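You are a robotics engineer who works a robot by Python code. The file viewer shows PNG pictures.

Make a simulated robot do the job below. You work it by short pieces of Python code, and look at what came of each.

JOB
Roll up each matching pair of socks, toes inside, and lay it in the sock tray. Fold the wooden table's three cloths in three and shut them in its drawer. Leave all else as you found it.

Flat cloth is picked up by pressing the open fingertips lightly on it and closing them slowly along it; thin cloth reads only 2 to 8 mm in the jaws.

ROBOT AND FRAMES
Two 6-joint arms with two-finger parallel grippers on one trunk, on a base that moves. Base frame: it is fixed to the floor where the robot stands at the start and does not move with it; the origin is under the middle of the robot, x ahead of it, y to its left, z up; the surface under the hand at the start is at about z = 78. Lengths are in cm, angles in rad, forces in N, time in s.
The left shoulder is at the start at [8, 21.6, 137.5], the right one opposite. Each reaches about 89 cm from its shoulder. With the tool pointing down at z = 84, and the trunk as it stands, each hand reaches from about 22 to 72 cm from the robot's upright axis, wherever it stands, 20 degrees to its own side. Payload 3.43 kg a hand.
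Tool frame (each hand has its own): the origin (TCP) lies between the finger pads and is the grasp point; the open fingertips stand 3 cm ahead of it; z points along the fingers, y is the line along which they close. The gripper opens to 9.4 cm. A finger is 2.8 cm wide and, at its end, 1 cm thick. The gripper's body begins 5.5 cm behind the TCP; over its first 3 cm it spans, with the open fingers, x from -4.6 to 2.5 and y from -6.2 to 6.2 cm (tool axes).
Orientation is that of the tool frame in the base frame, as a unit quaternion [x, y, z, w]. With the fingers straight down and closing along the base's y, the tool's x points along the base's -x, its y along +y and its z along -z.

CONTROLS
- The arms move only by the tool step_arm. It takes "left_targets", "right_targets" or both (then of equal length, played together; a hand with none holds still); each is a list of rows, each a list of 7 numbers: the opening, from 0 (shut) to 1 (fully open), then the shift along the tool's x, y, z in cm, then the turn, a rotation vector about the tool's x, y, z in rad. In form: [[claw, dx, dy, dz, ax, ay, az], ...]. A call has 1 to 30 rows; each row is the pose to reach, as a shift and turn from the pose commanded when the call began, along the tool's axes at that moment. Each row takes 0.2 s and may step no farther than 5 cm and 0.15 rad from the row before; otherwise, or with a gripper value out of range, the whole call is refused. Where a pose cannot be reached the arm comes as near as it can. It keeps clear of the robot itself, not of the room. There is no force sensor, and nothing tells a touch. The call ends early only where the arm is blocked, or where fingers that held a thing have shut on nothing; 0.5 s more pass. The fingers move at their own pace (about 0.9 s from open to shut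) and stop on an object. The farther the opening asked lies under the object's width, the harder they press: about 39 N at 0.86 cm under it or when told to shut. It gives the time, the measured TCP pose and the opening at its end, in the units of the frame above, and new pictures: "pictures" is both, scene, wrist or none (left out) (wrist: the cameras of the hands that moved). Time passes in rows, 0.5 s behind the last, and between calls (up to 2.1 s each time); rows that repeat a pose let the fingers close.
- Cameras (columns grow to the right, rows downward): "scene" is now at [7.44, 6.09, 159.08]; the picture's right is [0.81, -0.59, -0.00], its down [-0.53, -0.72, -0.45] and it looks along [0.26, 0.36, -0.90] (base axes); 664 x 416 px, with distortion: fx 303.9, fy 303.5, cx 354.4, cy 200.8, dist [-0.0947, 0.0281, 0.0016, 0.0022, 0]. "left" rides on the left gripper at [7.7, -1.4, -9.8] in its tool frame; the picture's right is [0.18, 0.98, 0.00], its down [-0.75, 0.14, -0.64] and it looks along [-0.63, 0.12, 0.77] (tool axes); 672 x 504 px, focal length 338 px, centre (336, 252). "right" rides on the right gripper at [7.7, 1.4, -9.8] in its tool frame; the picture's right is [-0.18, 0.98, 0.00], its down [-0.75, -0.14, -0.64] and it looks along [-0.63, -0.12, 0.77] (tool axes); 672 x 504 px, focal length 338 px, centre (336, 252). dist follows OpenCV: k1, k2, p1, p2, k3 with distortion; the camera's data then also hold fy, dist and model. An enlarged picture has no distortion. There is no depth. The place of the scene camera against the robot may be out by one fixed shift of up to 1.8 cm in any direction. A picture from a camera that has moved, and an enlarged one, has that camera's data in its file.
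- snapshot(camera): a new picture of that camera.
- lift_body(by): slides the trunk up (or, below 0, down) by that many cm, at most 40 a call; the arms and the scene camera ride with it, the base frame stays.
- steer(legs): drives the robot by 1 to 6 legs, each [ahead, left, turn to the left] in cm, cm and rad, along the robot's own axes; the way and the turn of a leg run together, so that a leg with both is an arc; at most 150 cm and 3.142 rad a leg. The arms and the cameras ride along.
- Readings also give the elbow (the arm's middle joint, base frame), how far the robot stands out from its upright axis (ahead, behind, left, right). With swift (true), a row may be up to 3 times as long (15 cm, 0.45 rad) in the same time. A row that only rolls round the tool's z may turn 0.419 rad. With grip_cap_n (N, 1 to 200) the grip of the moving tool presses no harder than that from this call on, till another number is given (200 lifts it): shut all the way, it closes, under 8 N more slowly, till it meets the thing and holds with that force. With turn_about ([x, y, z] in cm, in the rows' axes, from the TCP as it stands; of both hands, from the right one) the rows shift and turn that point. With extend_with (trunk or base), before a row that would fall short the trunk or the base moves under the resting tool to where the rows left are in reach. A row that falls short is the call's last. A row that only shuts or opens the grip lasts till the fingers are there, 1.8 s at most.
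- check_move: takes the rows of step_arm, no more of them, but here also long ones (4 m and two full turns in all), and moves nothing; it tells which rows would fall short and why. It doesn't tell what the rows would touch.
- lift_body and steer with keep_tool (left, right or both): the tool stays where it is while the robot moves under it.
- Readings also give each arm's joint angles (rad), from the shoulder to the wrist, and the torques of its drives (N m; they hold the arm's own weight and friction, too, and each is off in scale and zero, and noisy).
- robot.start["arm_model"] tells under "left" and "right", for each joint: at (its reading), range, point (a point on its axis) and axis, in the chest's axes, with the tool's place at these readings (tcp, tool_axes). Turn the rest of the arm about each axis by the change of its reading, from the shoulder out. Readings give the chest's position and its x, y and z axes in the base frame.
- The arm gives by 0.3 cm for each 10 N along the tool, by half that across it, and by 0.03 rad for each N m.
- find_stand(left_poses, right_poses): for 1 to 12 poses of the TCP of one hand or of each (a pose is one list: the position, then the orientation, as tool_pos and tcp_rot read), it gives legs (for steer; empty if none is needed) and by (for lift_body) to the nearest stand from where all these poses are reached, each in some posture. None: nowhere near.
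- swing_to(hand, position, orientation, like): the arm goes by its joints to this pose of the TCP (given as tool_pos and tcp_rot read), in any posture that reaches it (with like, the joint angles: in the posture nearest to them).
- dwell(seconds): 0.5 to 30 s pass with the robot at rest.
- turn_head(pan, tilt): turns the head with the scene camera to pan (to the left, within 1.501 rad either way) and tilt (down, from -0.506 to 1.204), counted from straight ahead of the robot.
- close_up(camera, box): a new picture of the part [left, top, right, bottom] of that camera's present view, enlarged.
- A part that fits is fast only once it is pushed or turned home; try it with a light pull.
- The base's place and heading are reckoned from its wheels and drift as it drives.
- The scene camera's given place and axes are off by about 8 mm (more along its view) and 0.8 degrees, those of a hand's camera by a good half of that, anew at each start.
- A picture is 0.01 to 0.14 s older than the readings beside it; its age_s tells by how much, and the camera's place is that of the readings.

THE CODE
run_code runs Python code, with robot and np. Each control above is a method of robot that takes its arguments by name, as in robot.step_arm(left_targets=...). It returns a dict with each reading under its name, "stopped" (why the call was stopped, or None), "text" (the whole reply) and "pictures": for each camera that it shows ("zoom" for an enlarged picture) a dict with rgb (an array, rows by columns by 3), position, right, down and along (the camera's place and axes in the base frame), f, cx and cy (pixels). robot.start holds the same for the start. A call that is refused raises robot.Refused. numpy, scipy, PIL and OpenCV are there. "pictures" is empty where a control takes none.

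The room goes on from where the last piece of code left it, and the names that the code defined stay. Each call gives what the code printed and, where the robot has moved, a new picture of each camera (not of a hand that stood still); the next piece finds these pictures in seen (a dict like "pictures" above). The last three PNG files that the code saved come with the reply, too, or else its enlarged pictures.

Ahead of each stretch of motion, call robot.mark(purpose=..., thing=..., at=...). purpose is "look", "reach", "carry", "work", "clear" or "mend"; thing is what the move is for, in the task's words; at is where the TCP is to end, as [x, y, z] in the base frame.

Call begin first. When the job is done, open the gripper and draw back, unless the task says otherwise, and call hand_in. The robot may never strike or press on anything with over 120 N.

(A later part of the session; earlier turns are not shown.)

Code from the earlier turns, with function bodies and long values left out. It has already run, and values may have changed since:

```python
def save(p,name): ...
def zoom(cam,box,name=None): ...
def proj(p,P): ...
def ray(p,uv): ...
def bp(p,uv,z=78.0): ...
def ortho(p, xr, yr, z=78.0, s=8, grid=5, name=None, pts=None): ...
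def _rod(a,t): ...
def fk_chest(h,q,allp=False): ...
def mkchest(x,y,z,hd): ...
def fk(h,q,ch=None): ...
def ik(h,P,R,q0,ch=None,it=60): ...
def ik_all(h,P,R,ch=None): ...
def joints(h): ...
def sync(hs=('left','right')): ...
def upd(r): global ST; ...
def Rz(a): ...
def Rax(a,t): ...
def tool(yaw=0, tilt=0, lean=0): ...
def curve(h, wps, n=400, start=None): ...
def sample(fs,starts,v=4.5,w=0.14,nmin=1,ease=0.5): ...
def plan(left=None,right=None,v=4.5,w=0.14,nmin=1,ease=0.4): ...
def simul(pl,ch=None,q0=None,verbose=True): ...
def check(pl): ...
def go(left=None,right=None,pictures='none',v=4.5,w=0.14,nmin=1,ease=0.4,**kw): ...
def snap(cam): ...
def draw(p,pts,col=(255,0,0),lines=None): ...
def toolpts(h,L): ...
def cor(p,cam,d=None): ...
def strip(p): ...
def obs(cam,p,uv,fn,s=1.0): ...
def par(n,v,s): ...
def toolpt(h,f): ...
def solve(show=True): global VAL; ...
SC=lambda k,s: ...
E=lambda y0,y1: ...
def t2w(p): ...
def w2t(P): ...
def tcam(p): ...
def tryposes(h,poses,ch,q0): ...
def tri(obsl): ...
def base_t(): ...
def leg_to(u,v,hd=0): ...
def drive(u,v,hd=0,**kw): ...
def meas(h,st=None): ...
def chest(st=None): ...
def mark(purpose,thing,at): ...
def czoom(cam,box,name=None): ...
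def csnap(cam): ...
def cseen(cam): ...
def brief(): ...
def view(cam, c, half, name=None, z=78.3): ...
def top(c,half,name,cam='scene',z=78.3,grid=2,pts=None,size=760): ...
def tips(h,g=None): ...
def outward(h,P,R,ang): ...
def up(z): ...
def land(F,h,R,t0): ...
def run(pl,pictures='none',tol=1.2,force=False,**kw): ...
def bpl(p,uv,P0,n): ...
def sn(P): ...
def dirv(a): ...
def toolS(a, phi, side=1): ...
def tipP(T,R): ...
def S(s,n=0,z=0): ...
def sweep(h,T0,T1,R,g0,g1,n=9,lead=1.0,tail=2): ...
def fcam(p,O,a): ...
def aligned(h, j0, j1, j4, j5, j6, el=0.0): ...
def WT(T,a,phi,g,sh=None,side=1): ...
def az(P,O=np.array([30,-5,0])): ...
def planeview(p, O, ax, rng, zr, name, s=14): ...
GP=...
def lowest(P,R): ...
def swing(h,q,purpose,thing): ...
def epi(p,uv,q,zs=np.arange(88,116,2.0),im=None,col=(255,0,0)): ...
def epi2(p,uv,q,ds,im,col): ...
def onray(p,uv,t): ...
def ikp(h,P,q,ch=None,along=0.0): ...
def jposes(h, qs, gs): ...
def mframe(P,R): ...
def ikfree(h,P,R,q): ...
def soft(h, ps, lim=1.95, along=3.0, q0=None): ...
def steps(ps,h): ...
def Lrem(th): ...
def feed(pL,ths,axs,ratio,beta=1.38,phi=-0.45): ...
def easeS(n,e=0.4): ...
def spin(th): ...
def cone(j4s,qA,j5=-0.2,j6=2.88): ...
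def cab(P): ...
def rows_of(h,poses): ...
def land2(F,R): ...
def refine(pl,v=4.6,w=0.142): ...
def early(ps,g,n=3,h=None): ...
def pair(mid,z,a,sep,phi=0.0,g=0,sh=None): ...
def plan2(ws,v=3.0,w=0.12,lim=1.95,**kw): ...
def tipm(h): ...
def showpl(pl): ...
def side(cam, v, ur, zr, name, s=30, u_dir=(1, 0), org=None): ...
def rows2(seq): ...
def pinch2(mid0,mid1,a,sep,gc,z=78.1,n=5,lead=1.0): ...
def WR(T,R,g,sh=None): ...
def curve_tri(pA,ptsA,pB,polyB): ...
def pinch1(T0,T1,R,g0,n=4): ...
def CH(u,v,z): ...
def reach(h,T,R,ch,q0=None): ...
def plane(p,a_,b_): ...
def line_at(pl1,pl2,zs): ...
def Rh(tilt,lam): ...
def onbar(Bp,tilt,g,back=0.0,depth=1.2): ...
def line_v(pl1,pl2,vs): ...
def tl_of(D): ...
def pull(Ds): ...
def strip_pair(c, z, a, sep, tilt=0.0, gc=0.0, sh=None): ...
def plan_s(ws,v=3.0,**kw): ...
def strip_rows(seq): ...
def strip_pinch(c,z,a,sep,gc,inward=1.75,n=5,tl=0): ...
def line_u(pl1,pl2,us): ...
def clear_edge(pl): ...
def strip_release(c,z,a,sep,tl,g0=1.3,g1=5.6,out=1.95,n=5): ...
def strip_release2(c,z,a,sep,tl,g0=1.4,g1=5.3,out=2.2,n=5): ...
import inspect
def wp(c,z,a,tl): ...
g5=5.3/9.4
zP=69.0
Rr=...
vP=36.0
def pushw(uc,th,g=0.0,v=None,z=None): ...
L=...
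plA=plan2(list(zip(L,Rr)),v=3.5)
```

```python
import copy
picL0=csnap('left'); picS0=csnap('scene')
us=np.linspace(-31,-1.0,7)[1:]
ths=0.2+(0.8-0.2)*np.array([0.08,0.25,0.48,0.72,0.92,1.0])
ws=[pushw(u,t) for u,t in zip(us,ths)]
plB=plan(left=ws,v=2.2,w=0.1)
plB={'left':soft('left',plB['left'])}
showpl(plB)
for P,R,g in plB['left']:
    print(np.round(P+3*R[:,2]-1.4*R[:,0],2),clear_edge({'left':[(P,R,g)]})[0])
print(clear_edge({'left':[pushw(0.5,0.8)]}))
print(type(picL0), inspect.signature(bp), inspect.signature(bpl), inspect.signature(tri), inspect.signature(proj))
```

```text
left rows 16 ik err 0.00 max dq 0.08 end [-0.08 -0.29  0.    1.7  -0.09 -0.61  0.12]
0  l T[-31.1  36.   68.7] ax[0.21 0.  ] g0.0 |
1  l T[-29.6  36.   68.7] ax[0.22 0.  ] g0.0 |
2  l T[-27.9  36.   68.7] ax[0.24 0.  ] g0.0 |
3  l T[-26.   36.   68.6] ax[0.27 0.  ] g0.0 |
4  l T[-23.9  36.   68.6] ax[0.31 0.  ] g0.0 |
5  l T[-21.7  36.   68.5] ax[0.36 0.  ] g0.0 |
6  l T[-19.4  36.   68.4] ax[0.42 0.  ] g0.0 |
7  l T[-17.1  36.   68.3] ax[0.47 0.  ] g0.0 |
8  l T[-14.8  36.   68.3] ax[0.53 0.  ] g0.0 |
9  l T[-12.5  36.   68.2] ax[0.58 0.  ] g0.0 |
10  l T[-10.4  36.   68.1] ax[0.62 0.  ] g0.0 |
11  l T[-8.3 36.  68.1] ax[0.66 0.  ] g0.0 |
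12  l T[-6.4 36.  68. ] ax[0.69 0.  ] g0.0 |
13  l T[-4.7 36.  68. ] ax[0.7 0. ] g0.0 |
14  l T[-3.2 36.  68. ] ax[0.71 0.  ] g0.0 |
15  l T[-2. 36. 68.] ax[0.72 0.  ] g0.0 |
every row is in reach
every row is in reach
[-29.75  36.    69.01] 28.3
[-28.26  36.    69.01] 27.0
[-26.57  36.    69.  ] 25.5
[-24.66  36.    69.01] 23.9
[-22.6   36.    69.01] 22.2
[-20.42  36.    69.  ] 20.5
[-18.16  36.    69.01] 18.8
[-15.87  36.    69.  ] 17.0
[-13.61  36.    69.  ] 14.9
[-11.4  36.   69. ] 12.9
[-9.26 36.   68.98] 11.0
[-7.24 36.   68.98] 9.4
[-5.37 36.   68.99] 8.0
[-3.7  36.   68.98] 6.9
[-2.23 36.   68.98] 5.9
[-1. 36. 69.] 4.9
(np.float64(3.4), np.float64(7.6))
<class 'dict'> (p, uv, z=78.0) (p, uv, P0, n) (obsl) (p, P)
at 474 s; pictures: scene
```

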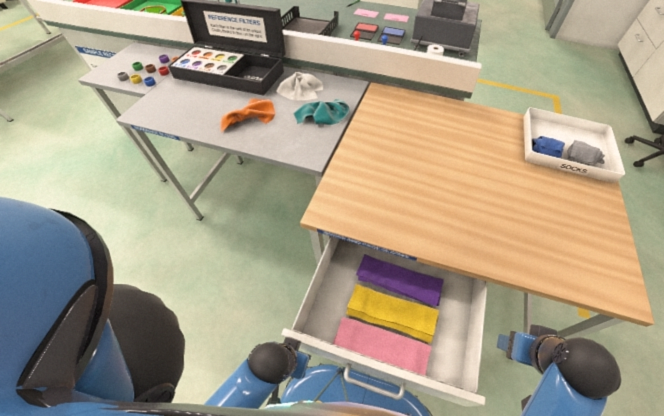

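```python
mark('work','drawer, push it shut',plB['left'][-1][0])
run(plB)
brief()
picL1=csnap('left'); picS1=csnap('scene')
czoom('scene',[280,190,520,340],'z1.png')
```

```text
t 478.1 stopped None base [-5.026e+01  1.594e+01  1.000e-02] chestz 128.99
  left [-4.08 36.07 70.11] open 0.0 q [-0.08, -0.29, 0.0, 1.696, -0.086, -0.604, 0.113] cmd-meas [-0.05 -0.07 -0.02] tq [-0.42, 5.4, 0.41, 7.67, -0.15, 1.24, 0.0]
  right [-18.96  -9.87  88.43] open 5.26 q [0.265, -0.415, 0.0, 2.545, 0.077, -1.836, -0.218] cmd-meas [ 0.08 -0.13 -0.06] tq [-0.19, 0.24, -0.28, 8.7, 0.17, 0.14, 0.05]
at 478 s; pictures: scene, left, z1.png
```

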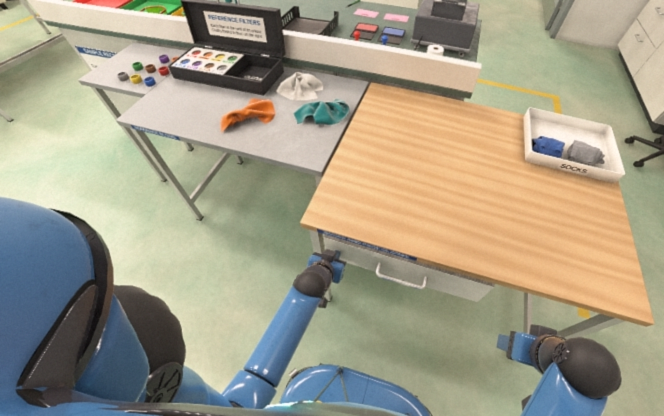

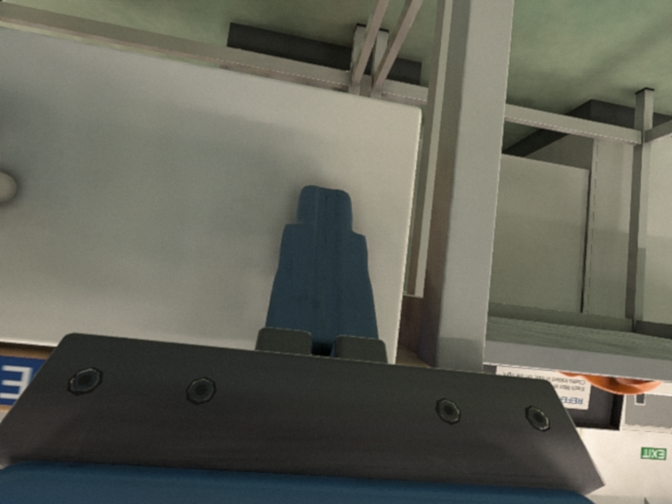

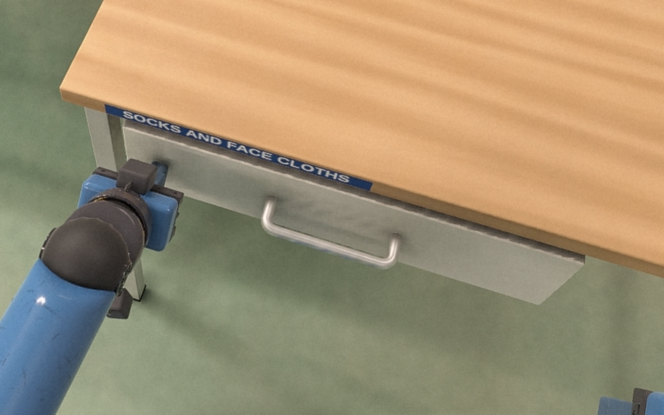

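```python
from PIL import Image
def crop(p,box,s,name):
    im=Image.fromarray(p['rgb'].astype('uint8')).crop(box); im=im.resize((im.width*s,im.height*s),Image.BICUBIC); im.save(name)
print(picL0.keys())
crop(picL0,(370,165,410,205),12,'a.png'); crop(picL1,(400,90,440,130),12,'b.png')
for u1 in (-1.4,-1.2,-1.0):
    C1=bpl(picL1,(421,108),np.array([u1,0,0]),np.array([1,0,0]))
    C0=bp(picL0,(388.5,182),C1[2])
    print(u1,np.round(C1,2),np.round(C0,2),round(C1[0]-C0[0],2))
top((-2,16),14,'t1.png',z=69.1,grid=1)
```

```text
dict_keys(['position', 'right', 'down', 'along', 'f', 'cx', 'cy', 'age_s', 'rgb', 'raw'])
Traceback (most recent call last):
  File "code225", line 8, in <module>
    C0=bp(picL0,(388.5,182),C1[2])
                            ~~^^^
IndexError: index 2 is out of bounds for axis 0 with size 1
at 478 s; pictures: a.png, b.png
```

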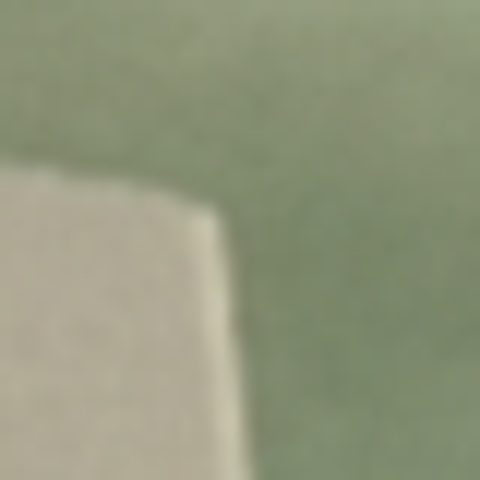

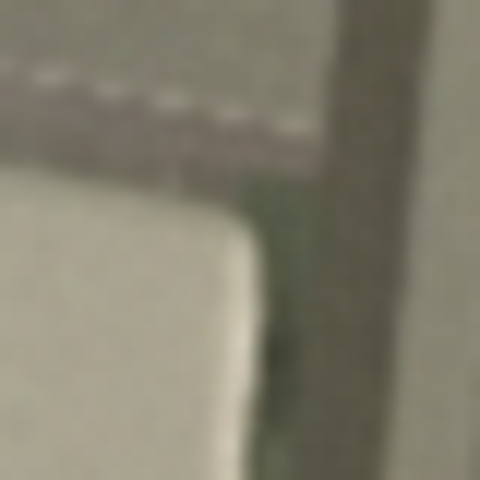

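```python
for u1 in (-1.6,-1.4,-1.2,-1.0):
    C1=np.ravel(bpl(picL1,(421.8,108),np.array([u1,0,0]),np.array([1,0,0])))
    C0=np.ravel(bp(picL0,(388.3,181.8),C1[2]))
    print(u1,np.round(C1,2),np.round(C0,2),round(C1[0]-C0[0],2))
# head camera: bar before and after, in the bar's plane
def rect(p,c,half,z,size=700):
    import cv2
    g=np.linspace(half,-half,size); U,V=np.meshgrid(c[0]+g,c[1]+g,indexing='ij')
    uv=np.asarray(proj(p,np.c_[U.ravel(),V.ravel(),np.full(U.size,z)])).reshape(size,size,2).astype('float32')
    return cv2.remap(p['rgb'].astype('uint8'),uv[...,0],uv[...,1],cv2.INTER_CUBIC)
A=rect(picS0,(-33.2,16),7,69.1,560); B=rect(picS1,(-4.5,16),7,69.1,560)
Image.fromarray(np.hstack([A,B])).save('a.png')
top((-2,16),14,'t1.png',z=69.1,grid=1)
czoom('scene',[440,260,510,310],'z1.png')
```

```text
-1.6 [-1.6  40.15 62.2 ] [-29.71  40.37  62.2 ] 28.11
-1.4 [-1.4  40.21 62.08] [-29.62  40.41  62.08] 28.22
-1.2 [-1.2  40.28 61.97] [-29.53  40.44  61.97] 28.33
-1.0 [-1.   40.35 61.85] [-29.44  40.48  61.85] 28.44
at 478 s; pictures: a.png, t1.png, z1.png
```

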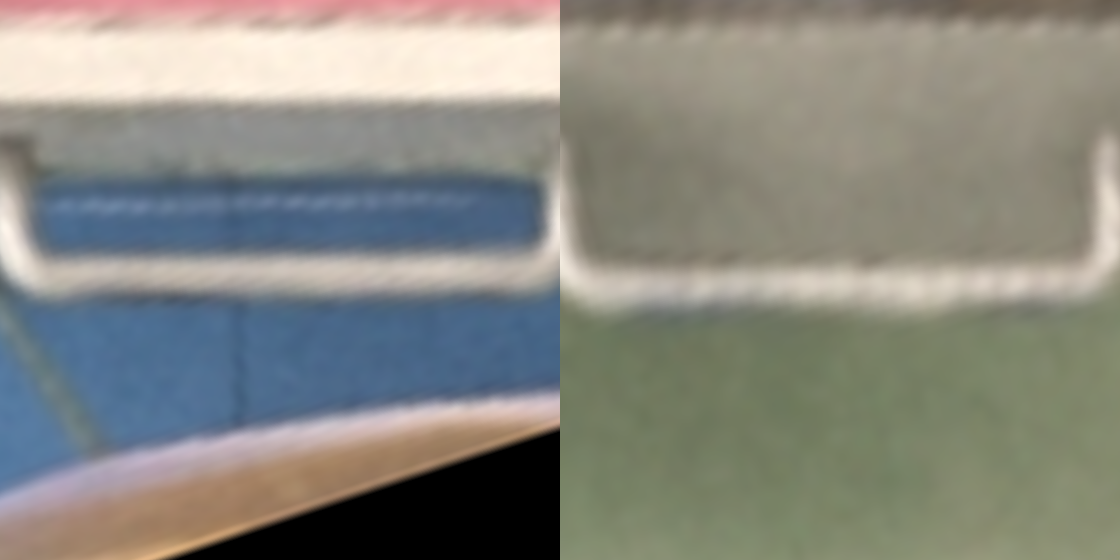

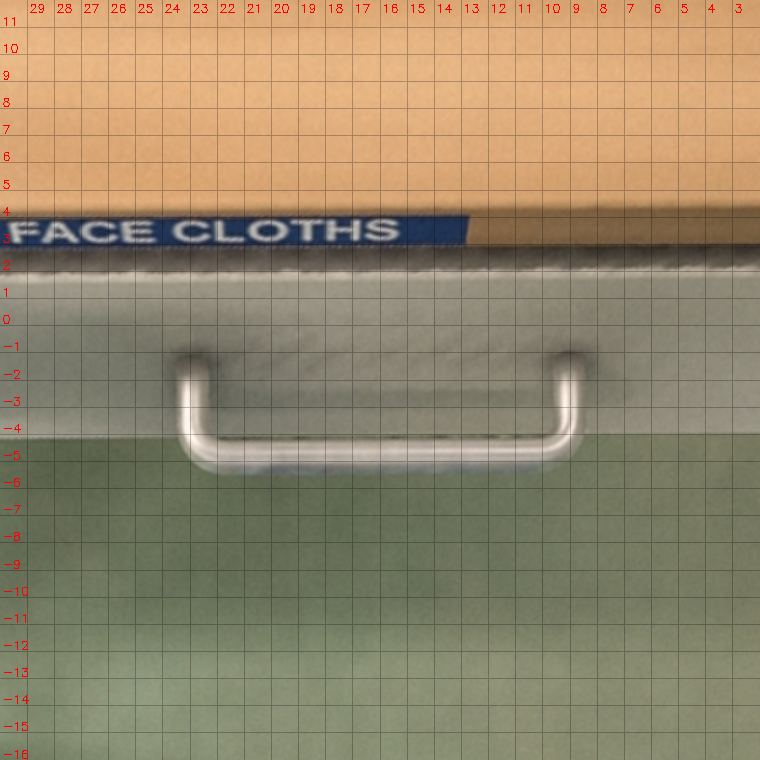

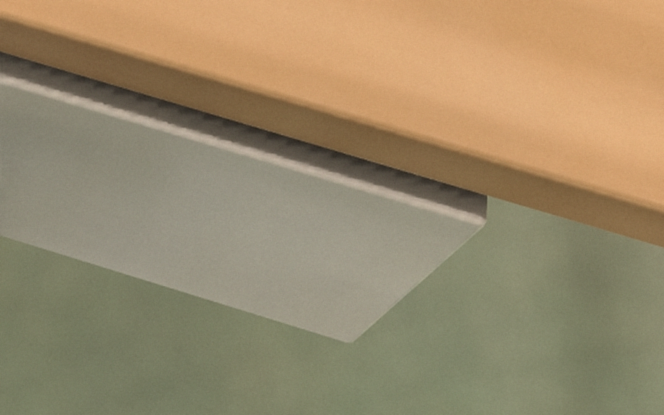

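```python
rows=[pushw(u,0.8) for u in (-0.4,0.2,0.55,0.75)]
mark('work','drawer, press it home',rows[-1][0])
run({'left':rows})
brief()
picL2=csnap('left')
top((-2,16),14,'t1.png',z=69.1,grid=1)
czoom('scene',[440,260,510,310],'z1.png')
```

```text
t 479.1 stopped None base [-5.027e+01  1.594e+01  1.000e-02] chestz 128.99
  left [-2.48 36.06 70.11] open 0.0 q [-0.075, -0.246, 0.0, 1.662, -0.077, -0.613, 0.103] cmd-meas [ 0.1  -0.06 -0.02] tq [-0.47, 8.38, 0.37, 8.07, -0.14, 1.6, -0.02]
  right [-19.01  -9.88  88.44] open 5.26 q [0.264, -0.415, 0.0, 2.545, 0.075, -1.836, -0.218] cmd-meas [ 0.12 -0.12 -0.07] tq [-0.35, -0.23, -0.56, 8.62, 0.13, 0.17, 0.0]
at 479 s; pictures: scene, left, t1.png, z1.png
```

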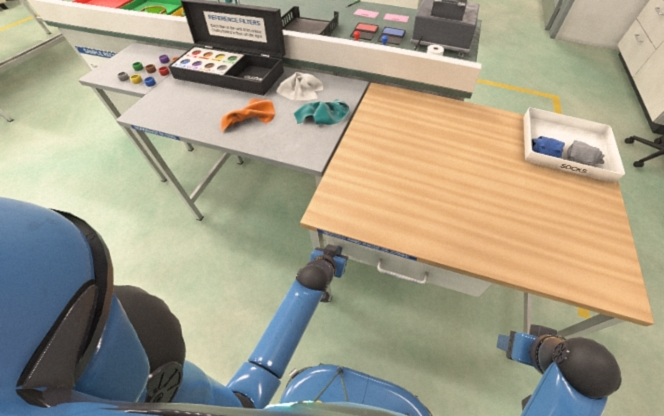

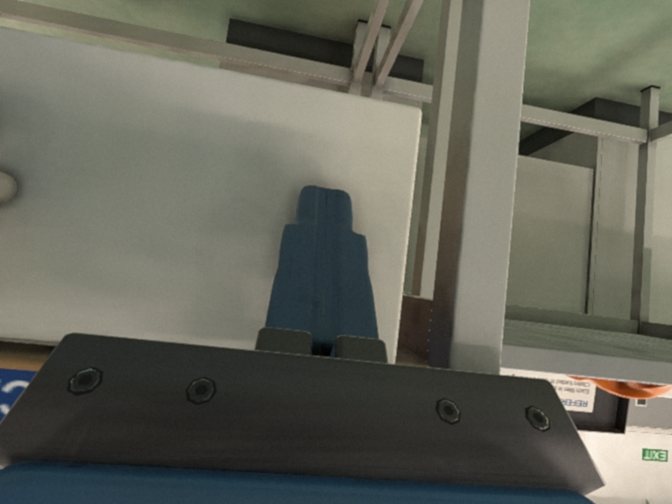

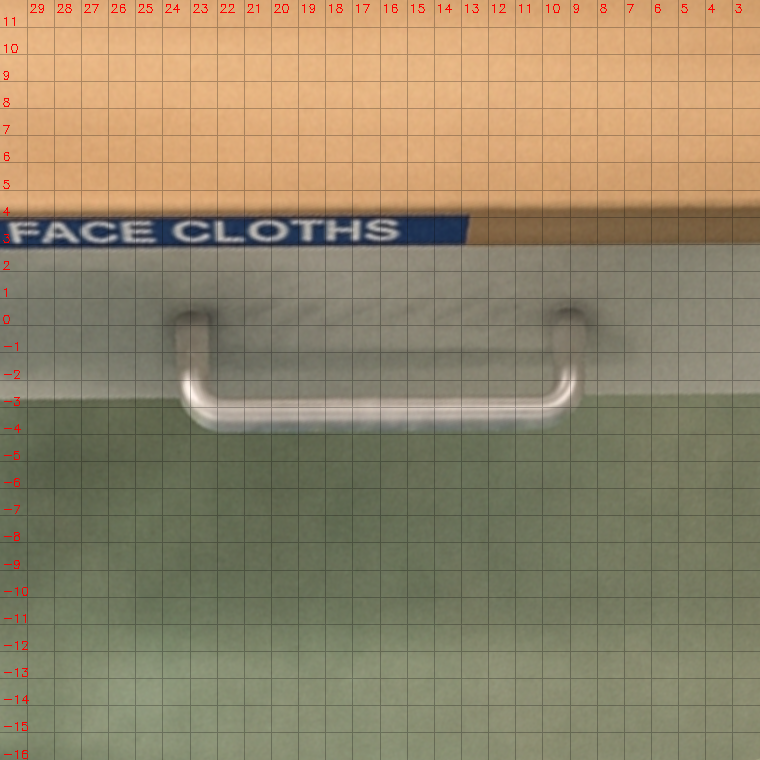

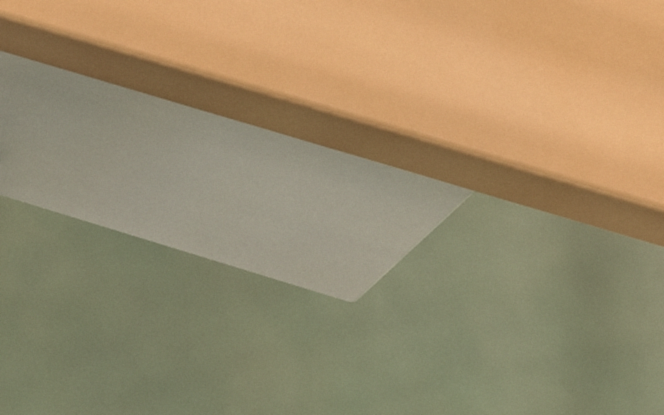

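```python
ws=[WR((-6,36,68.6),tool(0,0.75),0.3),WR((-13,37.5,73),tool(0,0.55),0.75),WR((-17.5,39.5,81),tool(0,0.35),1.0)]
plC=plan(left=ws,v=3.5,w=0.12); plC={'left':soft('left',plC['left'])}
print(clear_edge(plC)[0]); simul(plC); print(check(plC)['text'][:100])
mark('clear','drawer, shut',plC['left'][-1][0])
run(plC)
brief()
top((-2,16),14,'t1.png',z=69.1,grid=1)
czoom('scene',[505,95,640,195],'z1.png')
czoom('scene',[150,0,400,160],'z2.png')
```

```text
5.0
left rows 9 ik err 0.00 max dq 0.15 end [ 0.09 -0.49  0.    2.42  0.04 -1.59 -0.1 ]
every row is in reach
every row is in reach
t 481.4 stopped None base [-5.026e+01  1.594e+01  1.000e-02] chestz 128.99
  left [-18.55  39.52  83.78] open 9.36 q [0.094, -0.496, 0.0, 2.424, 0.035, -1.573, -0.101] cmd-meas [ 0.02 -0.02  0.04] tq [-0.24, 0.04, 0.38, 6.6, -0.06, 0.49, 0.0]
  right [-18.96  -9.88  88.42] open 5.26 q [0.265, -0.415, 0.0, 2.545, 0.077, -1.836, -0.218] cmd-meas [ 0.08 -0.12 -0.05] tq [-0.17, -0.13, 0.04, 8.58, 0.16, 0.12, 0.0]
at 481 s; pictures: scene, left, t1.png, z1.png, z2.png
```

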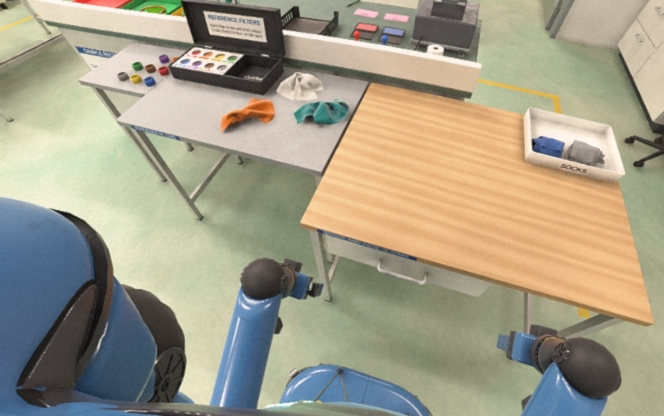

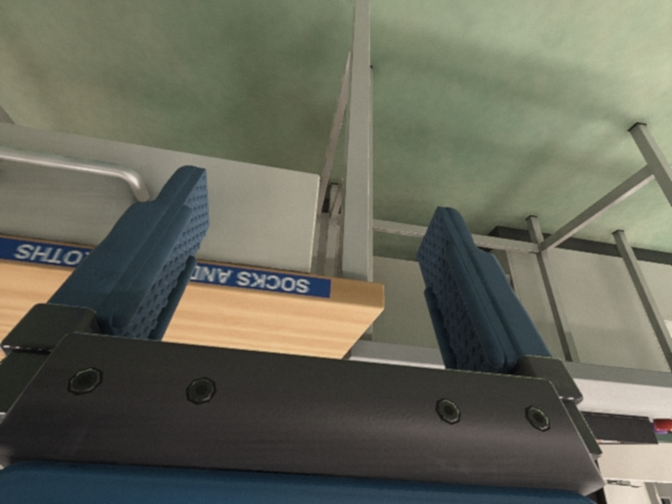

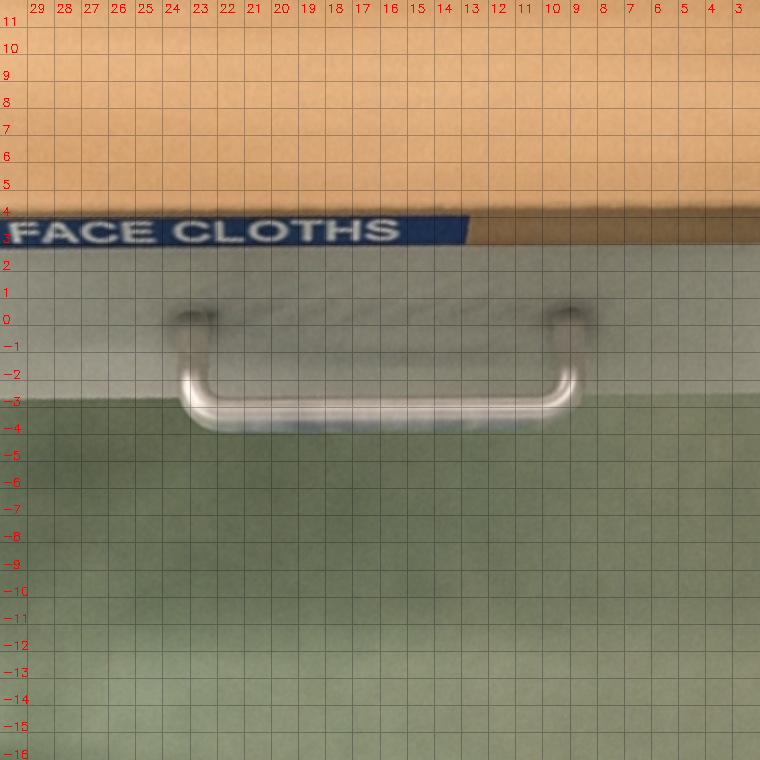

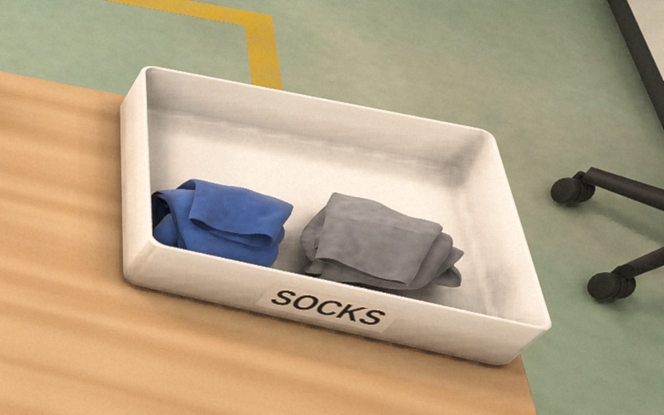

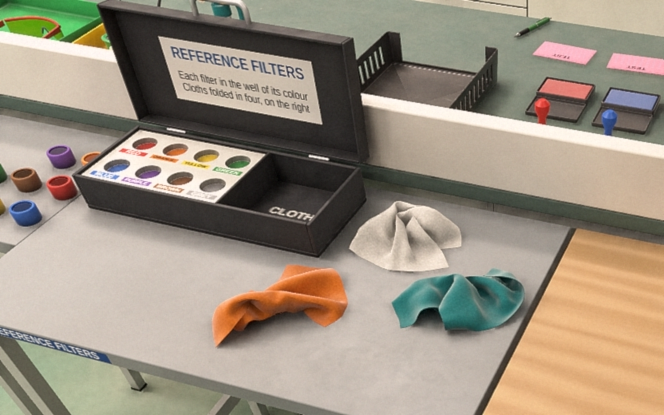

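```python
Image.fromarray(robot.start['pictures']['scene']['rgb'].astype('uint8')).resize((1328,832),Image.BICUBIC).save('a.png')
Image.fromarray(csnap('scene')['rgb'].astype('uint8')).resize((1328,832),Image.BICUBIC).save('b.png')
```

```text
at 481 s; pictures: a.png, b.png
```

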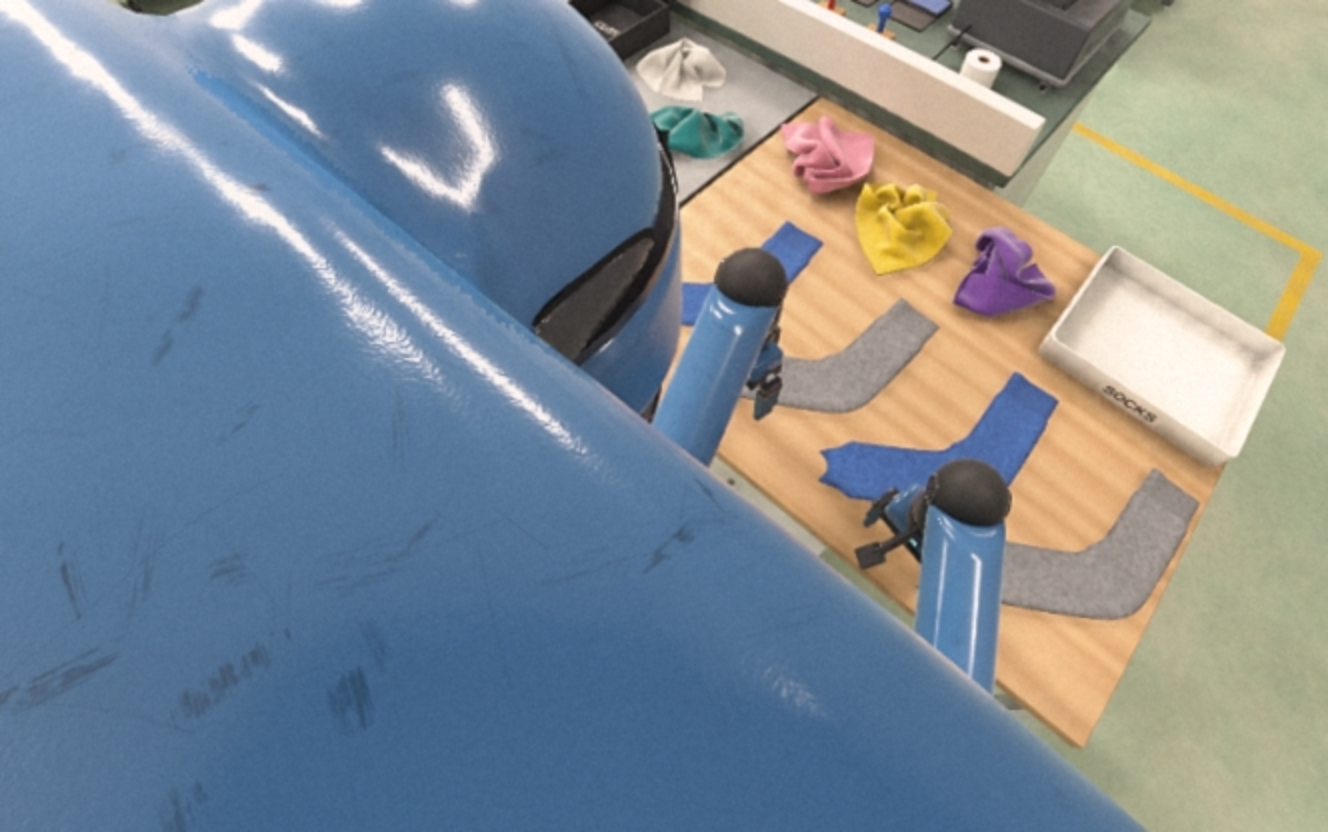

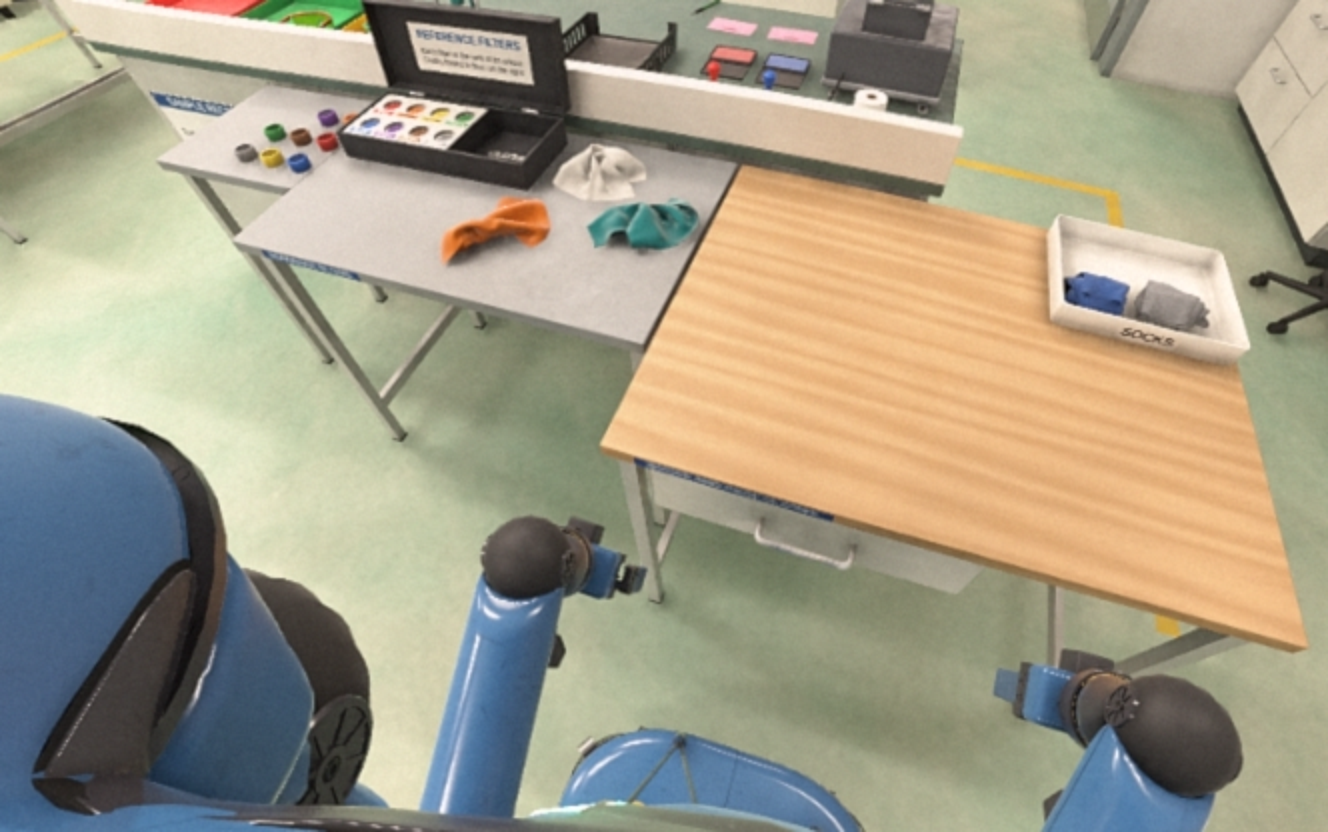

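Request:
hand_in()

```text
Handed in.
```

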